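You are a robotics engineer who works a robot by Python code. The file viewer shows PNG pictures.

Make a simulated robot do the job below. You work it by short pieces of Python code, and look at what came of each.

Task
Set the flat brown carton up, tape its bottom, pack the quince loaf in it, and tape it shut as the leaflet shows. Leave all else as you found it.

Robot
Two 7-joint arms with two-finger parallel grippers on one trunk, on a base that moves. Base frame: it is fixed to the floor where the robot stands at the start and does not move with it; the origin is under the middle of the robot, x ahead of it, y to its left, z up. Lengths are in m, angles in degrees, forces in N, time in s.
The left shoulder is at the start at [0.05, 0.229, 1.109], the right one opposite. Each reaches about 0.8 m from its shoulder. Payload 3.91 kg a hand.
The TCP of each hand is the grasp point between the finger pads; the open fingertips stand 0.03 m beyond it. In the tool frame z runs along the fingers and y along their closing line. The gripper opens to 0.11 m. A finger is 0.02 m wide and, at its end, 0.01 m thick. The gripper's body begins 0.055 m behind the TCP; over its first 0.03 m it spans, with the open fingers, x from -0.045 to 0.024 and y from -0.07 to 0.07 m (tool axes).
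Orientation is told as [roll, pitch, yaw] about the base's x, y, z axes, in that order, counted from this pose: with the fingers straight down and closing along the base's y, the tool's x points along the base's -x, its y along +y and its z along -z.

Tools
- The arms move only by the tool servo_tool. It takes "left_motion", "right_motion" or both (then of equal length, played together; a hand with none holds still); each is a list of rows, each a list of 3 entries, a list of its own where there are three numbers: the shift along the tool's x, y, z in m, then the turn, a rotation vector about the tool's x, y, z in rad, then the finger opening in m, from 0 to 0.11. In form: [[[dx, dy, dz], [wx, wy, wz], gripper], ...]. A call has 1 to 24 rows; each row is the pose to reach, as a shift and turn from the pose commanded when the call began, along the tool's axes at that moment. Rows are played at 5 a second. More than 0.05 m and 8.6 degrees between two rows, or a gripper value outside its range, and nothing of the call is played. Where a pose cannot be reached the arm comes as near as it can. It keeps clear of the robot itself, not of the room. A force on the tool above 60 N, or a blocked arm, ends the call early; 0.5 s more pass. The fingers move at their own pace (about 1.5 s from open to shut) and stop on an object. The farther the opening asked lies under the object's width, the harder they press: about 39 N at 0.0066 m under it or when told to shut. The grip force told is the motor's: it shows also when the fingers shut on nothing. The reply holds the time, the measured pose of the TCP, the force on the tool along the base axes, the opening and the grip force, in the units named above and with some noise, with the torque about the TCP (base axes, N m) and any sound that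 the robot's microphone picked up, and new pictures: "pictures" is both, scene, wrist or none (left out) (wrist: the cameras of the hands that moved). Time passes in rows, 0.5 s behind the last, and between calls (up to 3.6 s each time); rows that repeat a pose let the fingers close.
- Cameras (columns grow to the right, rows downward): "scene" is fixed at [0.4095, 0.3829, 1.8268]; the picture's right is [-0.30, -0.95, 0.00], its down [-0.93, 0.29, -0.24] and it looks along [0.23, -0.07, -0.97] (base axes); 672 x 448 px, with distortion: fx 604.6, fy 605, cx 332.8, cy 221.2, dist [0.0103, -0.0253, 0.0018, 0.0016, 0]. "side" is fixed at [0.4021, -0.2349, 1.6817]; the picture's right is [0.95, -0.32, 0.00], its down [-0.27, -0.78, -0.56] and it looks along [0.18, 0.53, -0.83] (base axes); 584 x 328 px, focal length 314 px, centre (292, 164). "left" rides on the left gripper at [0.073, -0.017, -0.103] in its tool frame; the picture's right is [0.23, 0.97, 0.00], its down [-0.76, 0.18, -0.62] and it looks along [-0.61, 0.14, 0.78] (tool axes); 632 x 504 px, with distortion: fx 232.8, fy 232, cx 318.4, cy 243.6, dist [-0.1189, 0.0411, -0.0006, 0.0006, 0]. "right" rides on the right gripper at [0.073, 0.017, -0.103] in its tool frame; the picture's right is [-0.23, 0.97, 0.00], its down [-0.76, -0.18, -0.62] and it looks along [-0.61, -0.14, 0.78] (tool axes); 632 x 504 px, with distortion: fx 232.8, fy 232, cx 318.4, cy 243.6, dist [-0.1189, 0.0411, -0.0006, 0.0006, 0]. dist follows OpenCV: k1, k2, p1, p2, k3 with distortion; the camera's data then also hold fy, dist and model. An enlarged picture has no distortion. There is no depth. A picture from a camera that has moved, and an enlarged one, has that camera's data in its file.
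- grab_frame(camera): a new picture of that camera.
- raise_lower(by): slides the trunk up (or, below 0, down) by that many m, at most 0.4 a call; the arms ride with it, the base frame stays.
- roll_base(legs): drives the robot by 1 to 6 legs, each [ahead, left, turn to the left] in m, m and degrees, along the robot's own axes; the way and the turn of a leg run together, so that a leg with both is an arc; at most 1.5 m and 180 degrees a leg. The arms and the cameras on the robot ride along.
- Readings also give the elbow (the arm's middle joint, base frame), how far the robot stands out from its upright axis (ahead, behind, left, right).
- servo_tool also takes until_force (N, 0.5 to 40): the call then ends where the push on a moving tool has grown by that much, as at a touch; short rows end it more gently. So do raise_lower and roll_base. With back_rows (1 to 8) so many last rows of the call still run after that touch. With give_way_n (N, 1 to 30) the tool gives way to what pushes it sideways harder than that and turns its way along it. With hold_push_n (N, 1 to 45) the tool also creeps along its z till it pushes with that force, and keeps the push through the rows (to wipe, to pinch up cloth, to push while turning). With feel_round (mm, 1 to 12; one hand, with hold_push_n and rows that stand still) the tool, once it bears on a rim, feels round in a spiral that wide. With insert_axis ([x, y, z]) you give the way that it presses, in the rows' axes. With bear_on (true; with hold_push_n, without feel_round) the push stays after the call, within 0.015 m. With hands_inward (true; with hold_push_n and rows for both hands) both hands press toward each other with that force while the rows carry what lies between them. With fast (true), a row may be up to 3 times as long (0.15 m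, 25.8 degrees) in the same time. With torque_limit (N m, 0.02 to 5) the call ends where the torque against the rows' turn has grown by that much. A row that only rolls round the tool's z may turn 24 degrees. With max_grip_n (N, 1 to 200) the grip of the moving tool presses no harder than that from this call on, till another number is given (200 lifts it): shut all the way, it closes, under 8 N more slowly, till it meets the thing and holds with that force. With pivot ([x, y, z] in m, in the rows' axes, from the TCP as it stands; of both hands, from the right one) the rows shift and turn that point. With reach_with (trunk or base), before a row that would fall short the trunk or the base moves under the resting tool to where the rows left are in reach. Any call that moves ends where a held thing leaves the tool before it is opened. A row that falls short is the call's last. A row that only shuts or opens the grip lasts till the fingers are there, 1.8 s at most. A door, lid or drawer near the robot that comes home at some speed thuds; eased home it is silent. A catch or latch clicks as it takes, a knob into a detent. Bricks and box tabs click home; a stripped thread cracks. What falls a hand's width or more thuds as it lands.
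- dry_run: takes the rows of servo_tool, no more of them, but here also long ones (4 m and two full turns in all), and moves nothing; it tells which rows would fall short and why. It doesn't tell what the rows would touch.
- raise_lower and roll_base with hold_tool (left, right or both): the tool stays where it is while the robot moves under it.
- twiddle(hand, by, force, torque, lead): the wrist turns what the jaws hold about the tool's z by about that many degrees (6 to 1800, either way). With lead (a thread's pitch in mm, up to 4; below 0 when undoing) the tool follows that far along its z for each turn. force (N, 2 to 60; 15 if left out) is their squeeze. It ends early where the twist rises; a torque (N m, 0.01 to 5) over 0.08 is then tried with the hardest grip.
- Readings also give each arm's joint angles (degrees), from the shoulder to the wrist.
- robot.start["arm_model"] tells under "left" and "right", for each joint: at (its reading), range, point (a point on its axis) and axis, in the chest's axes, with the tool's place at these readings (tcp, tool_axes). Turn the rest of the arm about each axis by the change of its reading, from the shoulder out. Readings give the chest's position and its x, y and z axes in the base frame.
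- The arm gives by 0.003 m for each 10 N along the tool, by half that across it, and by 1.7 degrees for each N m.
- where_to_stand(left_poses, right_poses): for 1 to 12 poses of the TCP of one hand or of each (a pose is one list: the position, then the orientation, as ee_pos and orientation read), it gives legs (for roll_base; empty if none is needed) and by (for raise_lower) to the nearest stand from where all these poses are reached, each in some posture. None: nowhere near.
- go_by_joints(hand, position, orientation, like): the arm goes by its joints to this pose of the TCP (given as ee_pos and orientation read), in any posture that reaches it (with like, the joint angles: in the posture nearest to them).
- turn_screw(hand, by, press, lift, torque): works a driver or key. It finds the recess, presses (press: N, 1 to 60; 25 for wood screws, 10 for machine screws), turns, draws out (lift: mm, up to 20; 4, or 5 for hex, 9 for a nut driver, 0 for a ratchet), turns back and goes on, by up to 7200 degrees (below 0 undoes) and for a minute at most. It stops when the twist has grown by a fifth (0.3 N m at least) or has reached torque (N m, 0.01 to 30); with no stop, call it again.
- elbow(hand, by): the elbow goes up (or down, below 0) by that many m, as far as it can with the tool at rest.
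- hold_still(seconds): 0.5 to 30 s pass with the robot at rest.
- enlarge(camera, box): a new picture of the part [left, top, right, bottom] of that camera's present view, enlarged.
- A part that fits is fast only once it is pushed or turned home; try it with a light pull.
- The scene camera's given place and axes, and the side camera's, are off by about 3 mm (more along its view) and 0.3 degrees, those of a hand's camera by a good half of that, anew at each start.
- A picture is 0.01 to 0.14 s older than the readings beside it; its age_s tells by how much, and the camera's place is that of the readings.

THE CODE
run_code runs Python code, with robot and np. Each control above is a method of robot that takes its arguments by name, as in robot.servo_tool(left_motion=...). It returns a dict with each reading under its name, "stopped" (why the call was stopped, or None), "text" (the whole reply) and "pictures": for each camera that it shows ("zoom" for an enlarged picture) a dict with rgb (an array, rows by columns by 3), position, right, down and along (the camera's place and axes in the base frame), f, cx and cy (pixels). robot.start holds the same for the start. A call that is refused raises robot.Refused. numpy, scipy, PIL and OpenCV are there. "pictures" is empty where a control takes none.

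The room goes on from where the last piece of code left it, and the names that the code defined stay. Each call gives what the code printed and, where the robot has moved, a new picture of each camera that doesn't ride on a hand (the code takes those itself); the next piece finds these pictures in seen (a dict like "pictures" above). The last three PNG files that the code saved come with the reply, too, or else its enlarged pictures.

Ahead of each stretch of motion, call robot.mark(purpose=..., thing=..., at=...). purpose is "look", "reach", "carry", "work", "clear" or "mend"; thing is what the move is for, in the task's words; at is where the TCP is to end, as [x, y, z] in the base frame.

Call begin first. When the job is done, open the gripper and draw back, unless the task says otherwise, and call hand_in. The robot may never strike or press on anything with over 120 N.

Request:
begin()

```text
The code runs in /workdir/runs/start0.
time: 0.0
left_ee_pos: [0.3784, 0.406, 1.0171]
left_orientation: [0.0, -0.1, 0.1]
left_ft_force: [-0.3, 0.0, -0.6]
left_ft_torque: [0.0, 0.02, -0.03]
left_width: 0.1099
left_grip_force: 0.0
left_joint angles: [-15.0, 111.2, 19.4, 109.3, 110.4, -86.3, 25.1]
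left_elbow: [0.1007, 0.5147, 1.2207]
right_ee_pos: [0.4606, -0.0467, 1.0462]
right_orientation: [0.0, 0.0, 0.0]
right_ft_force: [0.1, 0.1, -0.6]
right_ft_torque: [-0.04, 0.01, -0.03]
right_width: 0.11
right_grip_force: 0.0
right_joint angles: [112.0, 20.0, -96.5, 88.2, -69.5, 91.8, -112.6]
right_elbow: [0.3275, -0.3161, 1.222]
trunk travel left (down, up): [-0.329, 0.174]
robot x, y, heading: [0.0, -0.0001, -0.0]
stands out: [0.505, 0.295, 0.586, 0.378]
chest position: [0.0, 0.0004, 1.1094]
chest axes: [[1.0, 0.0, 0.0], [0.0, 1.0, 0.0], [0.0, 0.0, 1.0]]
at 0 s; pictures: scene, side
```

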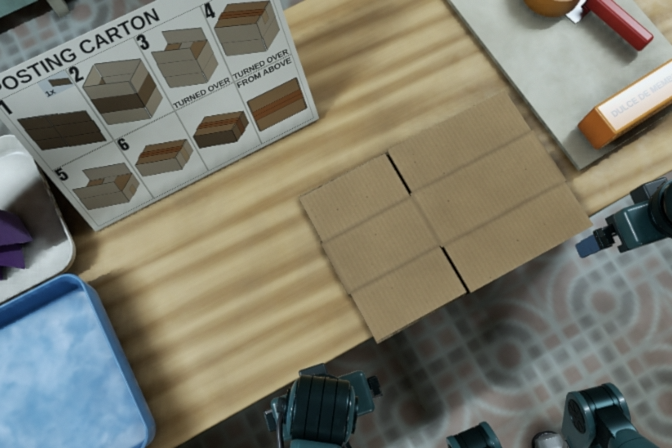

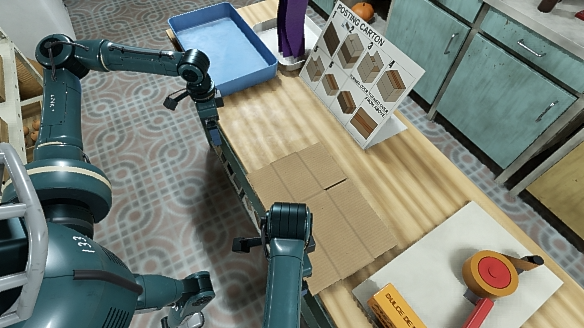

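```python
from PIL import Image
import cv2, json
def save(p,name):
    Image.fromarray(p['rgb']).save(name)
def zoom(cam,box,name):
    r=robot.enlarge(camera=cam,box=box)
    p=r['pictures']['zoom']; save(p,name); return p
z1=zoom('scene',[0,0,330,235],'z1.png')
z2=zoom('side',[290,0,430,155],'z2.png')
z3=zoom('side',[340,190,584,328],'z3.png')
print({k:v for k,v in z1.items() if k!='rgb'}, z1['rgb'].shape)
print(robot.start.keys())
print(robot.start['arm_model'])
print({k:v for k,v in robot.start['pictures']['scene'].items() if k!='rgb'})
print({k:v for k,v in robot.start['pictures']['side'].items() if k!='rgb'})
```

```text
{'position': array([0.4095, 0.3829, 1.8268]), 'right': array([-0.3033, -0.9529,  0.    ]), 'down': array([-0.9251,  0.2945, -0.2398]), 'along': array([ 0.2285, -0.0727, -0.9708]), 'f': 1147.0, 'cx': 651.2, 'cy': 421.7, 'age_s': 0.098} (448, 672, 3)
dict_keys(['stopped', 'text', 'time', 'left_ee_pos', 'left_orientation', 'left_ft_force', 'left_ft_torque', 'left_width', 'left_grip_force', 'left_joint angles', 'left_elbow', 'right_ee_pos', 'right_orientation', 'right_ft_force', 'right_ft_torque', 'right_width', 'right_grip_force', 'right_joint angles', 'right_elbow', 'trunk travel left (down, up)', 'robot x, y, heading', 'stands out', 'chest position', 'chest axes', 'pictures', 'arm_model'])
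{'left': {'at': [-15.02, 111.17, 19.41, 109.32, 110.35, -86.34, 25.07], 'range': [[-66.0, 170.0], [-23.0, 147.0], [-147.0, 147.0], [2.0, 144.0], [-164.0, 164.0], [-115.0, 115.0], [-172.0, 172.0]], 'point': [[0.05, 0.1646, 0.0], [0.05, 0.229, 0.0], [0.0587, 0.3157, 0.0324], [0.0988, 0.5157, 0.1092], [0.194, 0.492, 0.1101], [0.3785, 0.406, 0.0971], [0.3785, 0.406, 0.0421]], 'axis': [[0.0, -1.0, 0.0], [0.9658, 0.0, -0.2591], [-0.0936, -0.9325, -0.3488], [0.093, 0.3406, -0.9356], [-0.9045, 0.4218, 0.0636], [-0.4226, -0.9063, -0.0003], [-0.0003, -0.0001, 1.0]], 'slides': [False, False, False, False, False, False, False], 'tcp': [0.3786, 0.406, -0.0929], 'tool_axes': [[-1.0, -0.0012, -0.0003], [-0.0012, 1.0, 0.0001], [0.0003, 0.0001, -1.0]]}, 'right': {'at': [111.96, 20.02, -96.5, 88.18, -69.49, 91.8, -112.64], 'range': [[-66.0, 170.0], [-23.0, 147.0], [-147.0, 147.0], [2.0, 144.0], [-164.0, 164.0], [-115.0, 115.0], [-172.0, 172.0]], 'point': [[0.05, -0.1646, 0.0], [0.05, -0.229, 0.0], [0.131, -0.2608, 0.0327], [0.3273, -0.3165, 0.1094], [0.3815, -0.2354, 0.1196], [0.46, -0.0472, 0.1264], [0.4601, -0.0471, 0.0714]], 'axis': [[0.0, -1.0, 0.0], [0.374, 0.0, -0.9274], [0.8714, -0.3424, 0.3514], [-0.3357, 0.1063, 0.9359], [0.3852, 0.9222, 0.0335], [-0.9227, 0.3855, -0.0004], [0.0012, 0.0018, -1.0]], 'slides': [False, False, False, False, False, False, False], 'tcp': [0.4603, -0.0469, -0.0636], 'tool_axes': [[-1.0, 0.0006, -0.0012], [0.0006, 1.0, 0.0018], [0.0012, 0.0018, -1.0]]}}
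{'position': array([0.4095, 0.3829, 1.8268]), 'right': array([-0.3033, -0.9529,  0.    ]), 'down': array([-0.9251,  0.2945, -0.2398]), 'along': array([ 0.2285, -0.0727, -0.9708]), 'f': 604.6, 'cx': 332.8, 'cy': 221.2, 'fy': 605.0, 'dist': array([ 0.0103, -0.0253,  0.0018,  0.0016,  0.    ]), 'model': 'radial', 'age_s': 0.098}
{'position': array([ 0.4021, -0.2349,  1.6817]), 'right': array([ 0.947 , -0.3212,  0.    ]), 'down': array([-0.2658, -0.7836, -0.5615]), 'along': array([ 0.1803,  0.5318, -0.8275]), 'f': 313.5, 'cx': 292.0, 'cy': 164.0, 'age_s': 0.103}
at 0 s; pictures: z1.png, z2.png, z3.png
```

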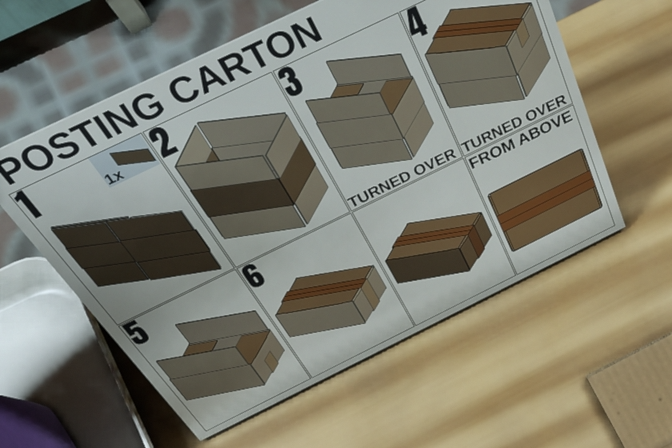

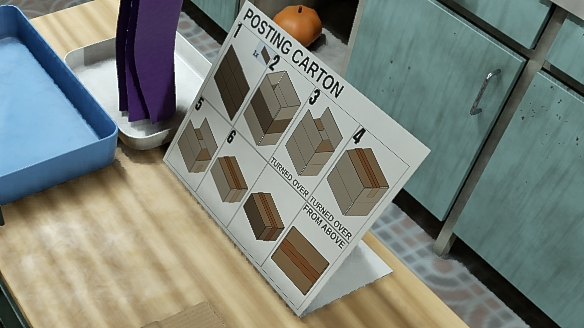

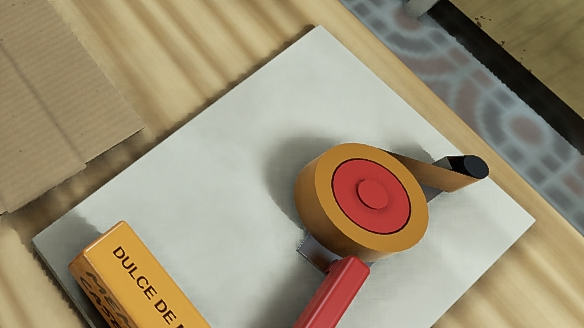

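```python
z1=zoom('scene',[140,0,290,100],'z1.png')
z2=zoom('scene',[60,115,210,215],'z2.png')
z3=zoom('scene',[180,65,315,155],'z3.png')
```

```text
at 0 s; pictures: z1.png, z2.png, z3.png
```

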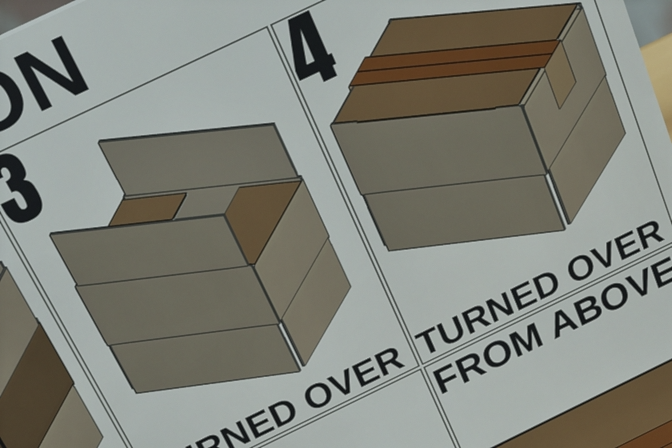

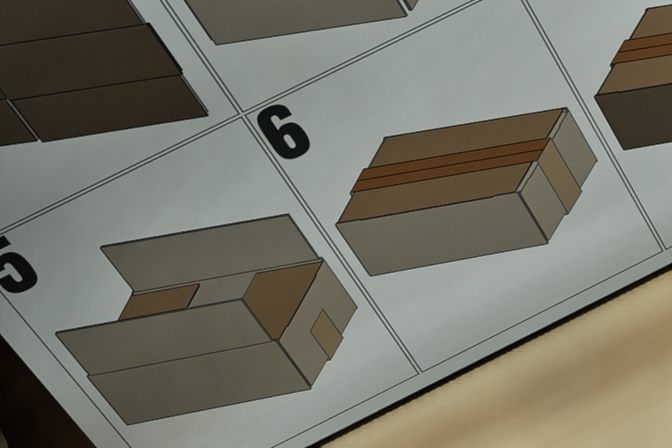

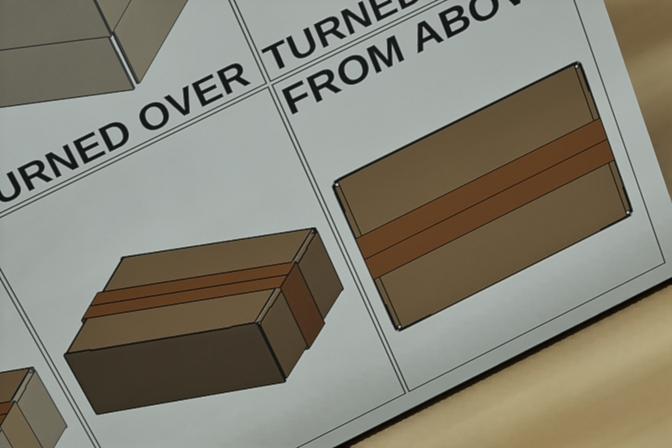

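```python
z1=zoom('side',[440,235,584,328],'z1.png')
z2=zoom('scene',[500,0,672,150],'z2.png')
z3=zoom('scene',[270,80,620,350],'z3.png')
```

```text
at 0 s; pictures: z1.png, z2.png, z3.png
```

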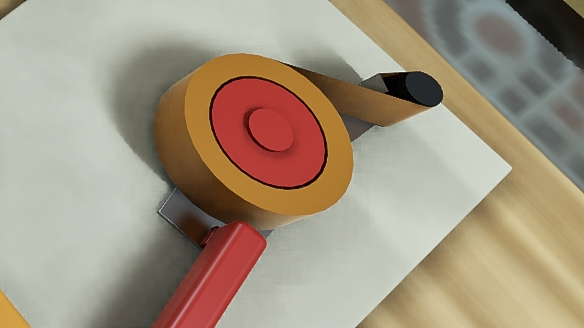

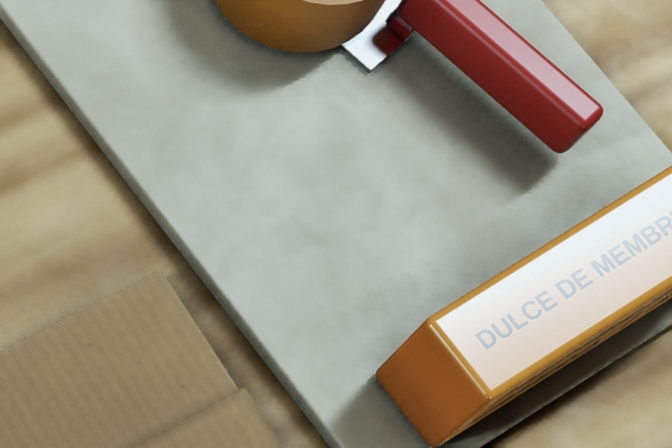

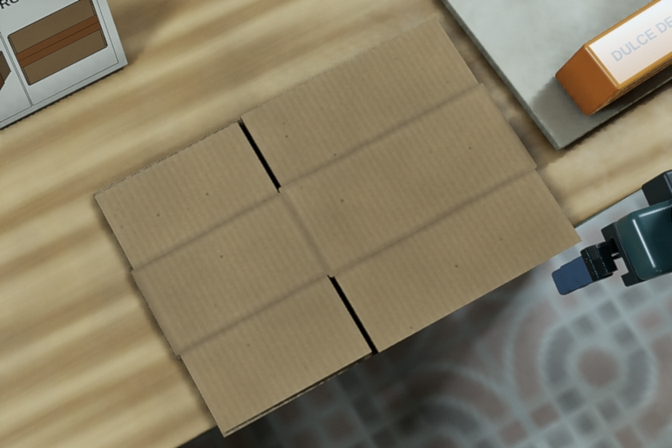

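```python
def grab(cam,name=None):
    r=robot.grab_frame(camera=cam); p=r['pictures'][cam]
    if name: save(p,name)
    return p
L0=grab('left','l.png'); R0=grab('right','r.png')
print({k:v for k,v in L0.items() if k!='rgb'})
print({k:v for k,v in R0.items() if k!='rgb'})
z3=zoom('side',[230,130,430,300],'z3.png')
```

```text
{'position': array([0.3048, 0.3894, 1.1193]), 'right': array([-2.292e-01,  9.734e-01,  4.000e-04]), 'down': array([0.7615, 0.179 , 0.623 ]), 'along': array([ 0.6064,  0.143 , -0.7823]), 'f': 232.8, 'cx': 318.4, 'cy': 243.6, 'fy': 232.0, 'dist': array([-0.1189,  0.0411, -0.0006,  0.0006,  0.    ]), 'model': 'radial', 'age_s': 0.108}
{'position': array([ 0.3867, -0.0307,  1.1494]), 'right': array([0.2269, 0.9739, 0.0017]), 'down': array([ 0.7608, -0.1784,  0.624 ]), 'along': array([ 0.608 , -0.1404, -0.7814]), 'f': 232.8, 'cx': 318.4, 'cy': 243.6, 'fy': 232.0, 'dist': array([-0.1189,  0.0411, -0.0006,  0.0006,  0.    ]), 'model': 'radial', 'age_s': 0.082}
at 0 s; pictures: l.png, r.png, z3.png
```

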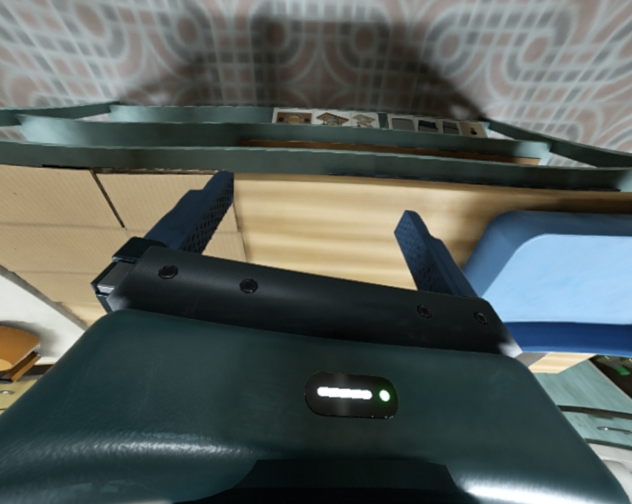

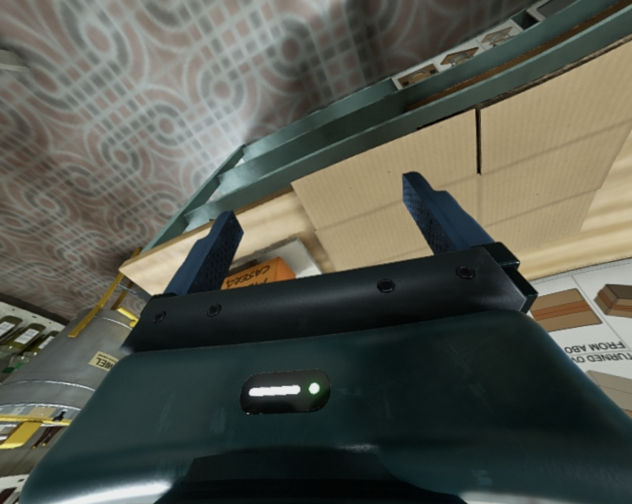

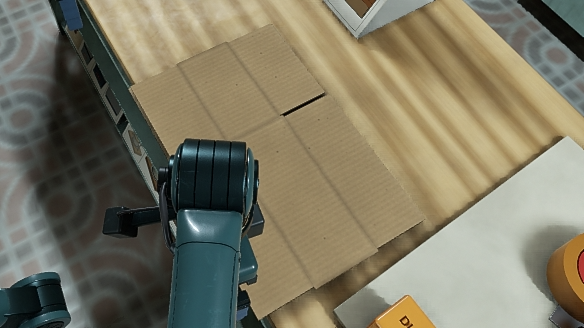

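```python
z1=zoom('left',[260,60,500,180],'z1.png')
z2=zoom('right',[380,0,560,120],'z2.png')
z3=zoom('side',[200,120,300,220],'z3.png')
def ray(p,uv):
    uv=np.array(uv,float)
    fx=p['f']; fy=p.get('fy',fx)
    if 'dist' in p and p['dist'] is not None:
        K=np.array([[fx,0,p['cx']],[0,fy,p['cy']],[0,0,1]])
        x,y=cv2.undistortPointsIter(uv.reshape(1,1,2),K,np.array(p['dist'],float),None,None,(cv2.TERM_CRITERIA_COUNT|cv2.TERM_CRITERIA_EPS,100,1e-9)).ravel()
    else:
        x=(uv[0]-p['cx'])/fx; y=(uv[1]-p['cy'])/fy
    d=x*np.array(p['right'])+y*np.array(p['down'])+np.array(p['along'])
    return np.array(p['position'],float), d/np.linalg.norm(d)
def onz(p,uv,z):
    o,d=ray(p,uv); return o+d*(z-o[2])/d[2]
def onplane(p,uv,p0,n):
    o,d=ray(p,uv); n=np.array(n,float); return o+d*np.dot(np.array(p0)-o,n)/np.dot(d,n)
def tri(*pu):
    A=np.zeros((3,3)); b=np.zeros(3); rs=[]
    for p,uv in pu:
        o,d=ray(p,uv); M=np.eye(3)-np.outer(d,d); A+=M; b+=M@o; rs.append((o,M))
    X=np.linalg.solve(A,b)
    return X.round(4),[round(float(np.linalg.norm(M@(X-o))),4) for o,M in rs]
def proj(p,X):
    X=np.atleast_2d(np.array(X,float))-p['position']
    x=X@p['right']/(X@p['along']); y=X@p['down']/(X@p['along'])
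    if 'dist' in p and p['dist'] is not None:
        k1,k2,p1,p2,k3=p['dist']; r2=x*x+y*y; k=1+k1*r2+k2*r2**2+k3*r2**3
        x,y=x*k+2*p1*x*y+p2*(r2+2*x*x), y*k+p1*(r2+2*y*y)+2*p2*x*y
    return np.stack([x*p['f']+p['cx'], y*p.get('fy',p['f'])+p['cy']],-1).squeeze()
S0=robot.start['pictures']['scene']; D0=robot.start['pictures']['side']
np.set_printoptions(precision=4,suppress=True,linewidth=160)
zs=zoom('scene',[270,80,620,350],'a.png'); zd=zoom('side',[230,130,430,300],'b.png')
import os; os.remove('a.png'); os.remove('b.png')
print(tri((zs,(95,195)),(zd,(274,23))))
print(tri((zs,(241,121)),(zd,(327,94))))
print(tri((zs,(280,190)),(zd,(282,115))))
print(tri((zs,(441,16)),(zd,(426,219))))
print(tri((zs,(224,435)),(zd,(131,87))))
print(tri((zs,(127,66)),(zd,(359,39))))
print(tri((zs,(559,149)),(zd,(335,307))))
```

```text
(array([0.6982, 0.3504, 0.8541]), [0.0037, 0.0037])
(array([0.7246, 0.1859, 0.8602]), [0.002, 0.002])
(array([0.6425, 0.1728, 0.8616]), [0.0015, 0.0015])
(array([ 0.7675, -0.0479,  0.8686]), [0.0012, 0.0012])
(array([0.4324, 0.3028, 0.8543]), [0.0025, 0.0025])
(array([0.8261, 0.2768, 0.8455]), [0.0043, 0.0043])
(array([ 0.5994, -0.1118,  0.8598]), [0.0029, 0.0029])
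at 0 s; pictures: z1.png, z2.png, z3.png
```

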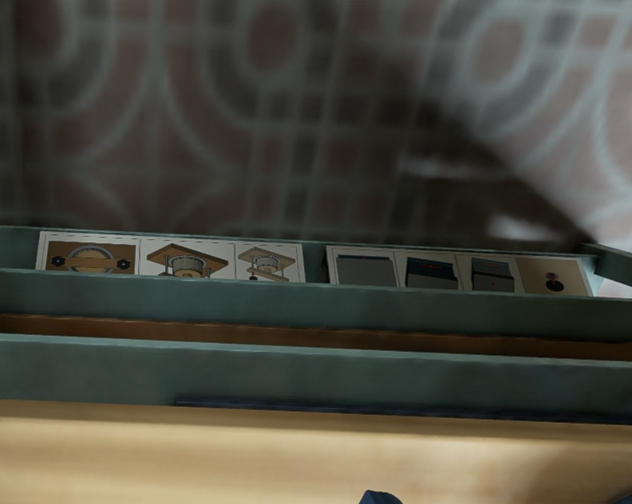

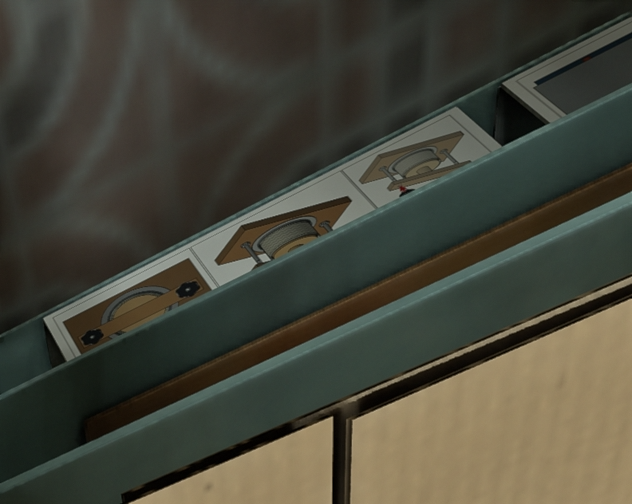

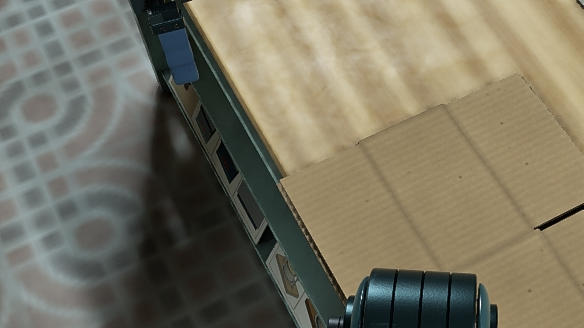

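```python
from PIL import ImageDraw
def ortho(p,z,xr,yr,res=0.001,name=None,grid=0.05):
    xs=np.arange(xr[1],xr[0],-res); ys=np.arange(yr[1],yr[0],-res)
    X,Y=np.meshgrid(xs,ys,indexing='ij')
    P=np.stack([X,Y,np.full_like(X,z)],-1).reshape(-1,3)
    uv=proj(p,P).reshape(len(xs),len(ys),2).astype(np.float32)
    im=cv2.remap(p['rgb'],uv[...,0],uv[...,1],cv2.INTER_CUBIC)
    I=Image.fromarray(im); d=ImageDraw.Draw(I,'RGBA')
    if grid:
        for x in np.arange(np.ceil(xr[0]/grid)*grid,xr[1],grid):
            r=(xr[1]-x)/res; d.line([0,r,I.width,r],fill=(0,255,255,60)); d.text((2,r-10),'%.2f'%x,fill=(255,255,0,255))
        for y in np.arange(np.ceil(yr[0]/grid)*grid,yr[1],grid):
            c=(yr[1]-y)/res; d.line([c,0,c,I.height],fill=(0,255,255,60)); d.text((c+2,2),'%.2f'%y,fill=(255,255,0,255))
    if name: I.save(name)
    return I
ortho(S0,0.852,(0.3,1.15),(-0.5,0.9),0.0014,'o1.png',0.1)
ortho(D0,0.852,(0.3,1.15),(-0.5,0.9),0.0014,'o2.png',0.1)
zr=zoom('right',[270,20,632,300],'z3.png')
```

```text
at 0 s; pictures: o1.png, o2.png, z3.png
```

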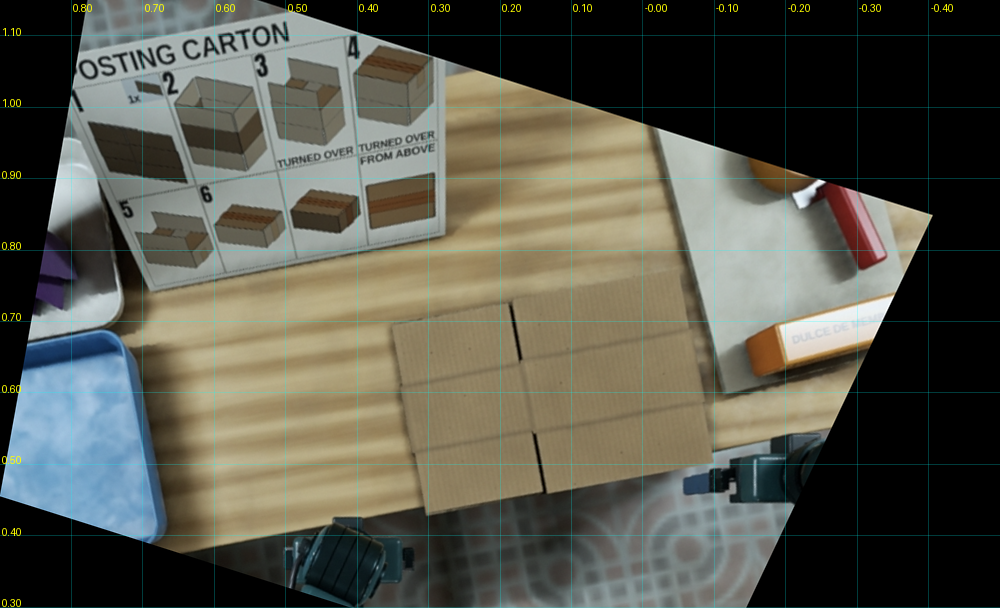

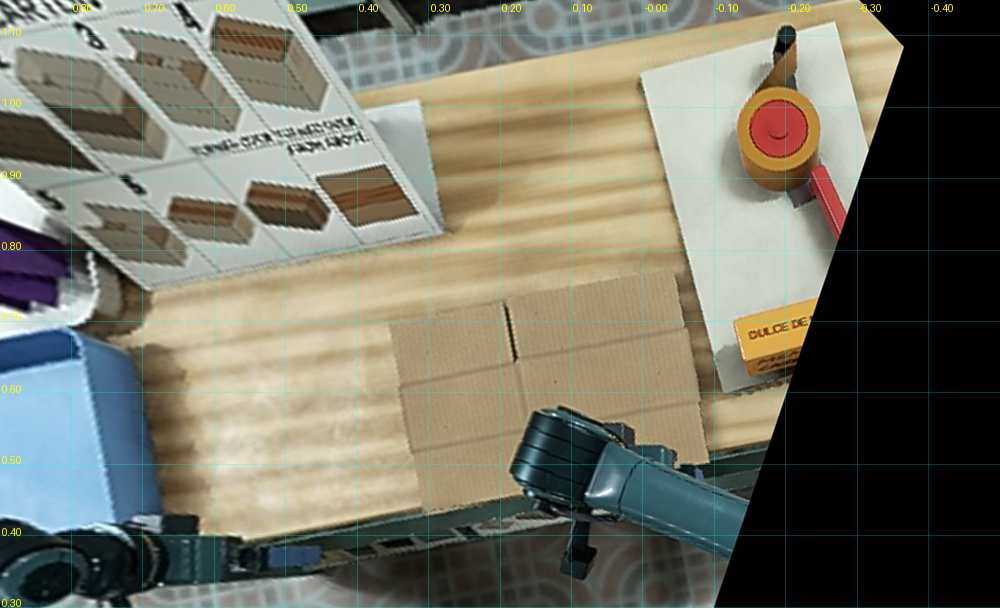

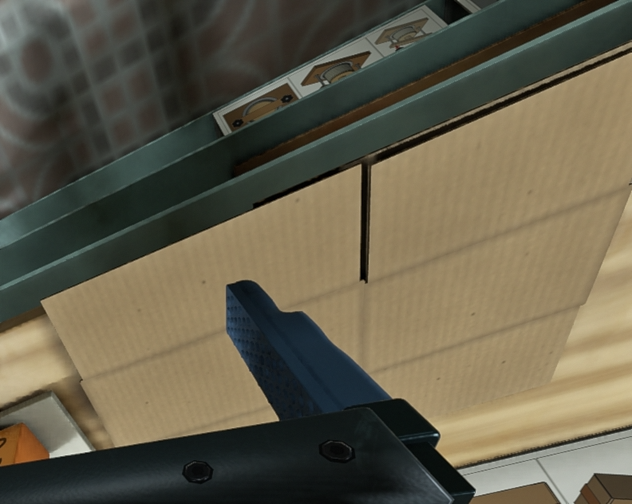

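```python
zr1=zoom('right',[400,60,560,190],'z1.png')
zl1=zoom('left',[0,110,240,290],'z2.png')
zs1=zoom('scene',[360,260,490,350],'z3.png')
```

```text
at 0 s; pictures: z1.png, z2.png, z3.png
```

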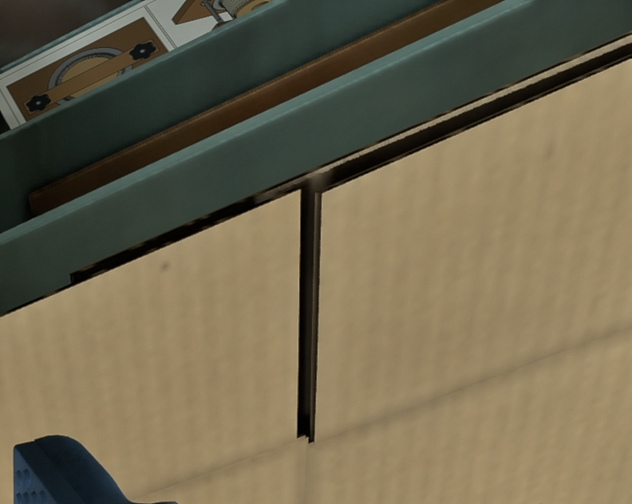

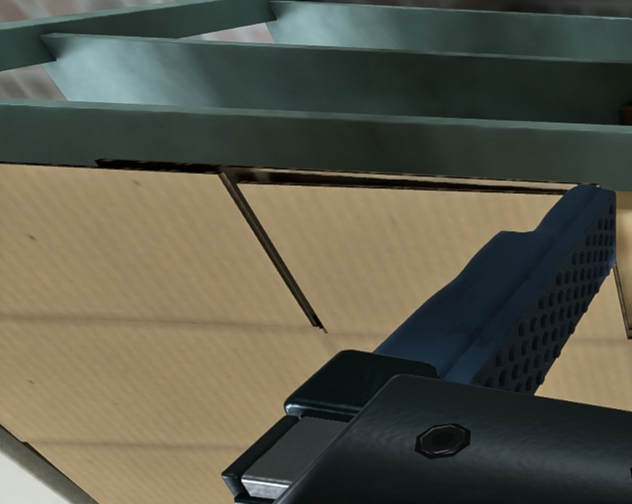

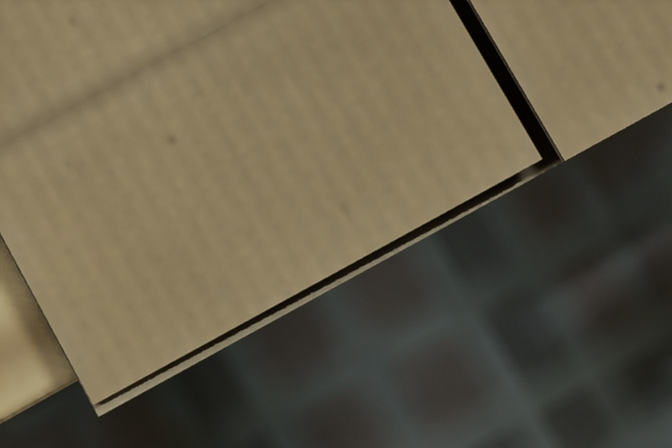

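```python
print('top long flap corner at slit',tri((zr1,(301,189)),(zl1,(219,174)),(zs1,(565,160))))
print('top short flap corner at slit',tri((zr1,(322,193)),(zl1,(238,184)),(zs1,(541,159))))
print('slit root',tri((zr1,(298,437)),(zl1,(313,326)),(zs,(333,276))))
print('near right corner',tri((zr,(41,301)),(zs,(581,242))))
print('near right crease',tri((zr,(82,381)),(zs,(537,170))))
print('far left corner',tri((zr,(552,381)),(zs,(95,195)),(zd,(274,23))))
print('far left crease',tri((zr,(585,303)),(zs,(131,271)),(zd,(225,42))))
print('near left crease',tri((zr,(630,184)),(zs,(179,356)),(zd,(177,66))))
zs2=zoom('scene',[500,110,620,250],'z1.png')
zs3=zoom('scene',[285,180,405,310],'z2.png')
zd2=zoom('side',[310,240,410,300],'z3.png')
```

```text
top long flap corner at slit (array([0.4593, 0.1365, 0.8594]), [0.0008, 0.0009, 0.0012])
top short flap corner at slit (array([0.4621, 0.1434, 0.8593]), [0.0005, 0.0007, 0.001])
slit root (array([0.5428, 0.1525, 0.8595]), [0.0005, 0.0004, 0.0003])
near right corner (array([ 0.5007, -0.0931,  0.8626]), [0.001, 0.001])
near right crease (array([ 0.5818, -0.079 ,  0.8663]), [0.0008, 0.0008])
far left corner (array([0.6959, 0.3516, 0.8553]), [0.0047, 0.002, 0.0059])
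far left crease (array([0.6081, 0.3395, 0.8551]), [0.0006, 0.0004, 0.0007])
near left crease (array([0.5155, 0.3199, 0.8544]), [0.0012, 0.0013, 0.0021])
at 0 s; pictures: z1.png, z2.png, z3.png
```

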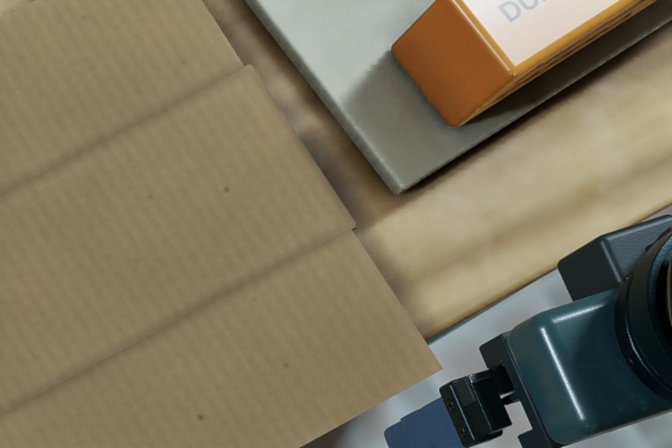

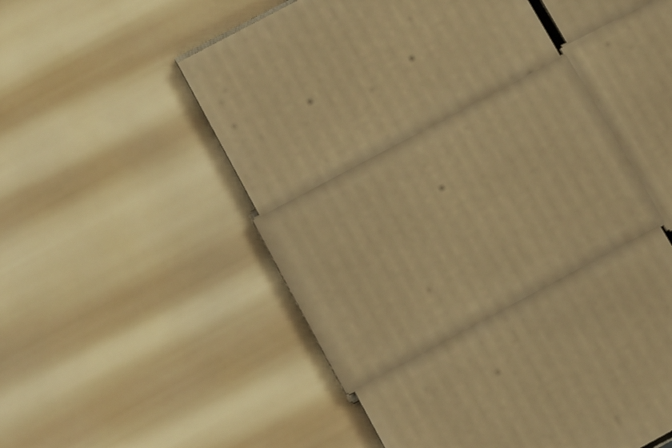

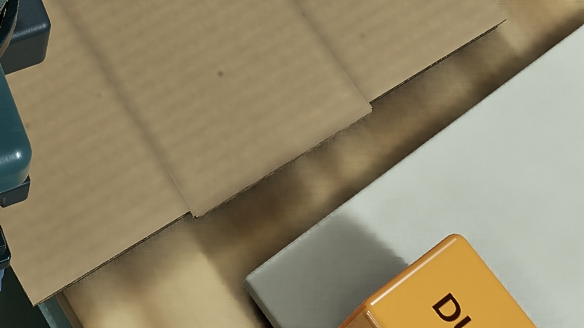

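```python
zg1=zoom('side',[487,238,584,293],'z1.png')
zg2=zoom('side',[440,273,537,328],'z2.png')
zg3=zoom('side',[505,245,555,280],'z3.png')
```

```text
at 0 s; pictures: z1.png, z2.png, z3.png
```

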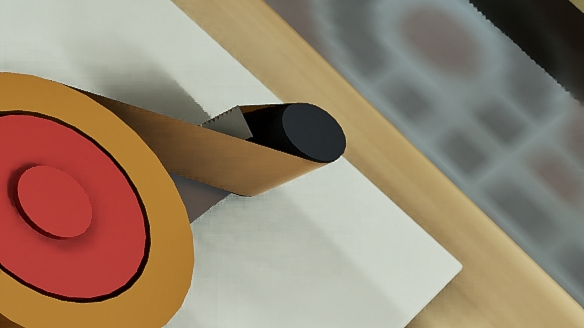

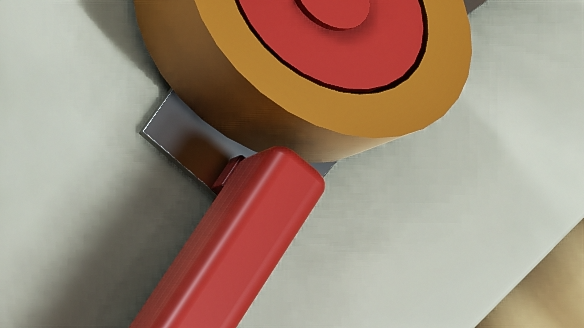

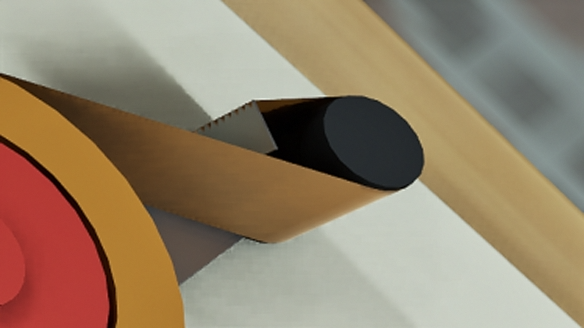

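```python
from scipy.spatial.transform import Rotation as Rot, Slerp
# carton points
pts={'NL_flap':(zs1,(96,405),0.8545),'NL_low':(zs1,(99,416),0.851),'slit_long':(zs1,(565,160),0.8595),'slit_short':(zs1,(541,159),0.8595),
'NR':(zs2,(442,370),0.8595),'NRcrease':(zs2,(356,227),0.8595),'FRcrease':(zs2,(252,64),0.8595),
'FL':(zs3,(178,64),0.8545),'FLcrease':(zs3,(254,219),0.8545),'NLcrease':(zs3,(349,395),0.8545),'Fmid':(zs3,(563,52),0.8595),'Nmid':(zs3,(664,228),0.8595),
'FR':(zs,(441,16),0.8595),'tabL':(zs1,(0,422),0.848),'tabL2':(zs1,(78,381),0.848),'tabR':(zs2,(426,338),0.848),'tabR2':(zs2,(556,268),0.848),'tabLL':(S0,(180,445),0.848),
'board':(zs2,(400,193),0.86),'leaf':(zs,(127,66),0.848),'leaf2':(S0,(95,231),0.848)}
P={k:onz(*v) for k,v in pts.items()}
d=P['NLcrease']-P['NRcrease']; print(np.degrees(np.arctan2(-d[0],d[1])),np.linalg.norm(d))
d=P['FLcrease']-P['FRcrease']; print(np.degrees(np.arctan2(-d[0],d[1])),np.linalg.norm(d))
d=P['tabLL']-P['tabR2']; print(np.degrees(np.arctan2(-d[0],d[1])))
A=np.radians(10.0)
U=np.array([np.cos(A),np.sin(A),0]); V=np.array([-np.sin(A),np.cos(A),0]); Z=np.array([0,0,1.])
T=np.stack([U,V,Z],1)
def W(u,v=None,z=None):
    return T@(np.array(u,float) if v is None else np.array([u,v,z],float))
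def toT(p): return T.T@np.array(p,float)
for k in P: print(k,toT(P[k]))
AM=robot.start['arm_model']
def fk(hand,q,chest=None,axes=None):
    m=AM[hand]; Rr=np.eye(3); t=np.zeros(3); pts=[]; axs=[]
    for i in range(7):
        p=np.array(m['point'][i]); a=np.array(m['axis'][i]); a=a/np.linalg.norm(a)
        pts.append(Rr@p+t); axs.append(Rr@a)
        Ri=cv2.Rodrigues(a*np.radians(q[i]-m['at'][i]))[0]
        t=Rr@(p-Ri@p)+t; Rr=Rr@Ri
    tcp=Rr@np.array(m['tcp'])+t; Rt=Rr@np.array(m['tool_axes']).T
    pts=np.array(pts); axs=np.array(axs)
    if chest is not None:
        C=np.array(axes).T; return C@tcp+chest, C@Rt, pts@C.T+chest, axs@C.T
    return tcp,Rt,pts,axs
for h in ['left','right']:
    print(fk(h,np.zeros(7)))
z=zoom('side',[150,50,250,150],'z1.png'); z=zoom('scene',[560,160,672,270],'z2.png'); z=zoom('scene',[250,350,400,448],'z3.png')
```

```text
9.860284074683225 0.41105541475942803
10.937732195350824 0.41238448886746754
10.955331052818009
NL_flap [0.4776 0.2237 0.8545]
NL_low [0.4742 0.2242 0.851 ]
slit_long [0.4755 0.0536 0.8595]
slit_short [0.4793 0.0603 0.8595]
NR [ 0.4766 -0.18    0.8595]
NRcrease [ 0.5619 -0.1828  0.8595]
FRcrease [ 0.6646 -0.1834  0.8595]
FL [0.7431 0.2262 0.8545]
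FLcrease [0.6579 0.2289 0.8545]
NLcrease [0.5629 0.2282 0.8545]
Fmid [0.6607 0.0592 0.8595]
Nmid [0.5631 0.0595 0.8595]
FR [ 0.7489 -0.1845  0.8595]
tabL [0.4872 0.2527 0.848 ]
tabL2 [0.4869 0.2246 0.848 ]
tabR [ 0.495  -0.1879  0.848 ]
tabR2 [ 0.4951 -0.2696  0.848 ]
tabLL [0.4812 0.5636 0.848 ]
board [ 0.5669 -0.2133  0.86  ]
leaf [0.8562 0.131  0.848 ]
leaf2 [0.8528 0.5516 0.848 ]
(array([ 0.05 ,  0.229, -0.8  ]), array([[-1.    ,  0.0002,  0.0001],
       [ 0.0002,  1.    ,  0.    ],
       [-0.0001,  0.    , -1.    ]]), array([[ 0.05  ,  0.1646,  0.    ],
       [ 0.05  ,  0.229 ,  0.    ],
       [ 0.05  ,  0.229 , -0.093 ],
       [ 0.07  ,  0.229 , -0.31  ],
       [ 0.05  ,  0.229 , -0.4061],
       [ 0.05  ,  0.2291, -0.61  ],
       [ 0.0499,  0.2291, -0.665 ]]), array([[ 0.    , -1.    ,  0.    ],
       [ 1.    ,  0.    ,  0.    ],
       [-0.0001, -0.    ,  1.    ],
       [-0.0001, -1.    ,  0.    ],
       [-0.0001, -0.    ,  1.    ],
       [-0.0001, -1.    , -0.0001],
       [-0.0001, -0.    ,  1.    ]]))
(array([ 0.0501, -0.2291, -0.8001]), array([[-1.    ,  0.0001,  0.0001],
       [ 0.0001,  1.    , -0.0001],
       [-0.0001, -0.0001, -1.    ]]), array([[ 0.05  , -0.1646,  0.    ],
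       [ 0.05  , -0.229 ,  0.    ],
       [ 0.05  , -0.229 , -0.093 ],
       [ 0.07  , -0.229 , -0.31  ],
       [ 0.05  , -0.2289, -0.406 ],
       [ 0.0501, -0.2291, -0.6101],
       [ 0.05  , -0.2291, -0.6651]]), array([[ 0.    , -1.    ,  0.    ],
       [-1.    ,  0.    , -0.0001],
       [ 0.    , -0.    , -1.    ],
       [-0.0001, -1.    ,  0.0001],
       [ 0.0001, -0.0002, -1.    ],
       [-0.0001, -1.    ,  0.0001],
       [ 0.0001, -0.0001, -1.    ]]))
at 0 s; pictures: z1.png, z2.png, z3.png
```

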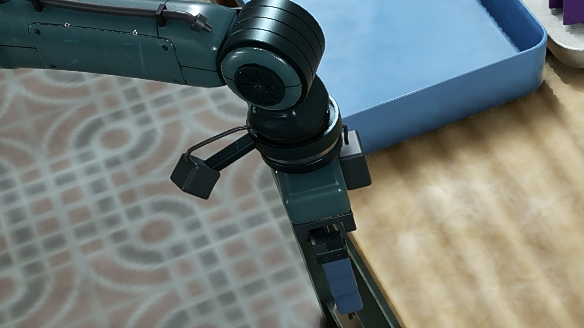

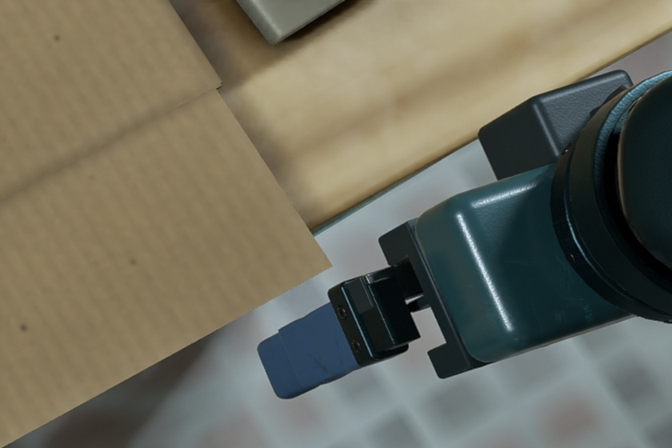

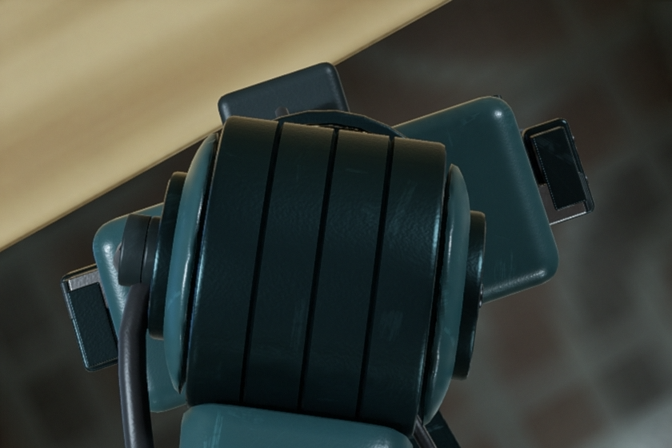

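```python
A=np.radians(10.4)
U=np.array([np.cos(A),np.sin(A),0]); V=np.array([-np.sin(A),np.cos(A),0]); T=np.stack([U,V,Z],1)
for k in P: print(k,toT(P[k]))
zsg=zoom('scene',[500,0,672,150],'z1.png'); zdg=zoom('side',[340,190,584,328],'z2.png')
def triT(*a):
    X,e=tri(*a); return toT(X),e
print('loaf top far-left',triT((zsg,(428,321)),(zdg,(123,220))))
print('loaf top near-left',triT((zsg,(489,400)),(zdg,(82,253))))
print('loaf bot near-left',triT((zsg,(437,447)),(zdg,(68,265))))
print('board corner',triT((zs2,(400,193)),(zd2,(245,277))))
print('plate corner',triT((zsg,(369,71)),(zg2,(143,131))))
ortho(zdg,0.917,(0.75,1.08),(-0.33,-0.08),0.0004,'o1.png',0.02)
```

```text
NL_flap [0.4792 0.2203 0.8545]
NL_low [0.4757 0.2208 0.851 ]
slit_long [0.4758 0.0503 0.8595]
slit_short [0.4797 0.0569 0.8595]
NR [ 0.4753 -0.1833  0.8595]
NRcrease [ 0.5607 -0.1868  0.8595]
FRcrease [ 0.6633 -0.1881  0.8595]
FL [0.7446 0.221  0.8545]
FLcrease [0.6595 0.2243 0.8545]
NLcrease [0.5645 0.2242 0.8545]
Fmid [0.6611 0.0546 0.8595]
Nmid [0.5635 0.0556 0.8595]
FR [ 0.7476 -0.1897  0.8595]
tabL [0.4889 0.2493 0.848 ]
tabL2 [0.4885 0.2212 0.848 ]
tabR [ 0.4936 -0.1913  0.848 ]
tabR2 [ 0.4932 -0.273   0.848 ]
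tabLL [0.4851 0.5602 0.848 ]
board [ 0.5654 -0.2172  0.86  ]
leaf [0.8571 0.1251 0.848 ]
leaf2 [0.8567 0.5456 0.848 ]
loaf top far-left (array([ 0.6357, -0.2569,  0.9347]), [0.0005, 0.0005])
loaf top near-left (array([ 0.5834, -0.2614,  0.9324]), [0.0007, 0.0007])
loaf bot near-left (array([ 0.5824, -0.2599,  0.8688]), [0.0017, 0.0017])
board corner (array([ 0.5675, -0.2201,  0.8559]), [0.0018, 0.0018])
plate corner (array([ 0.8018, -0.3633,  0.8613]), [0.0014, 0.0014])
at 0 s; pictures: z1.png, z2.png, o1.png
```

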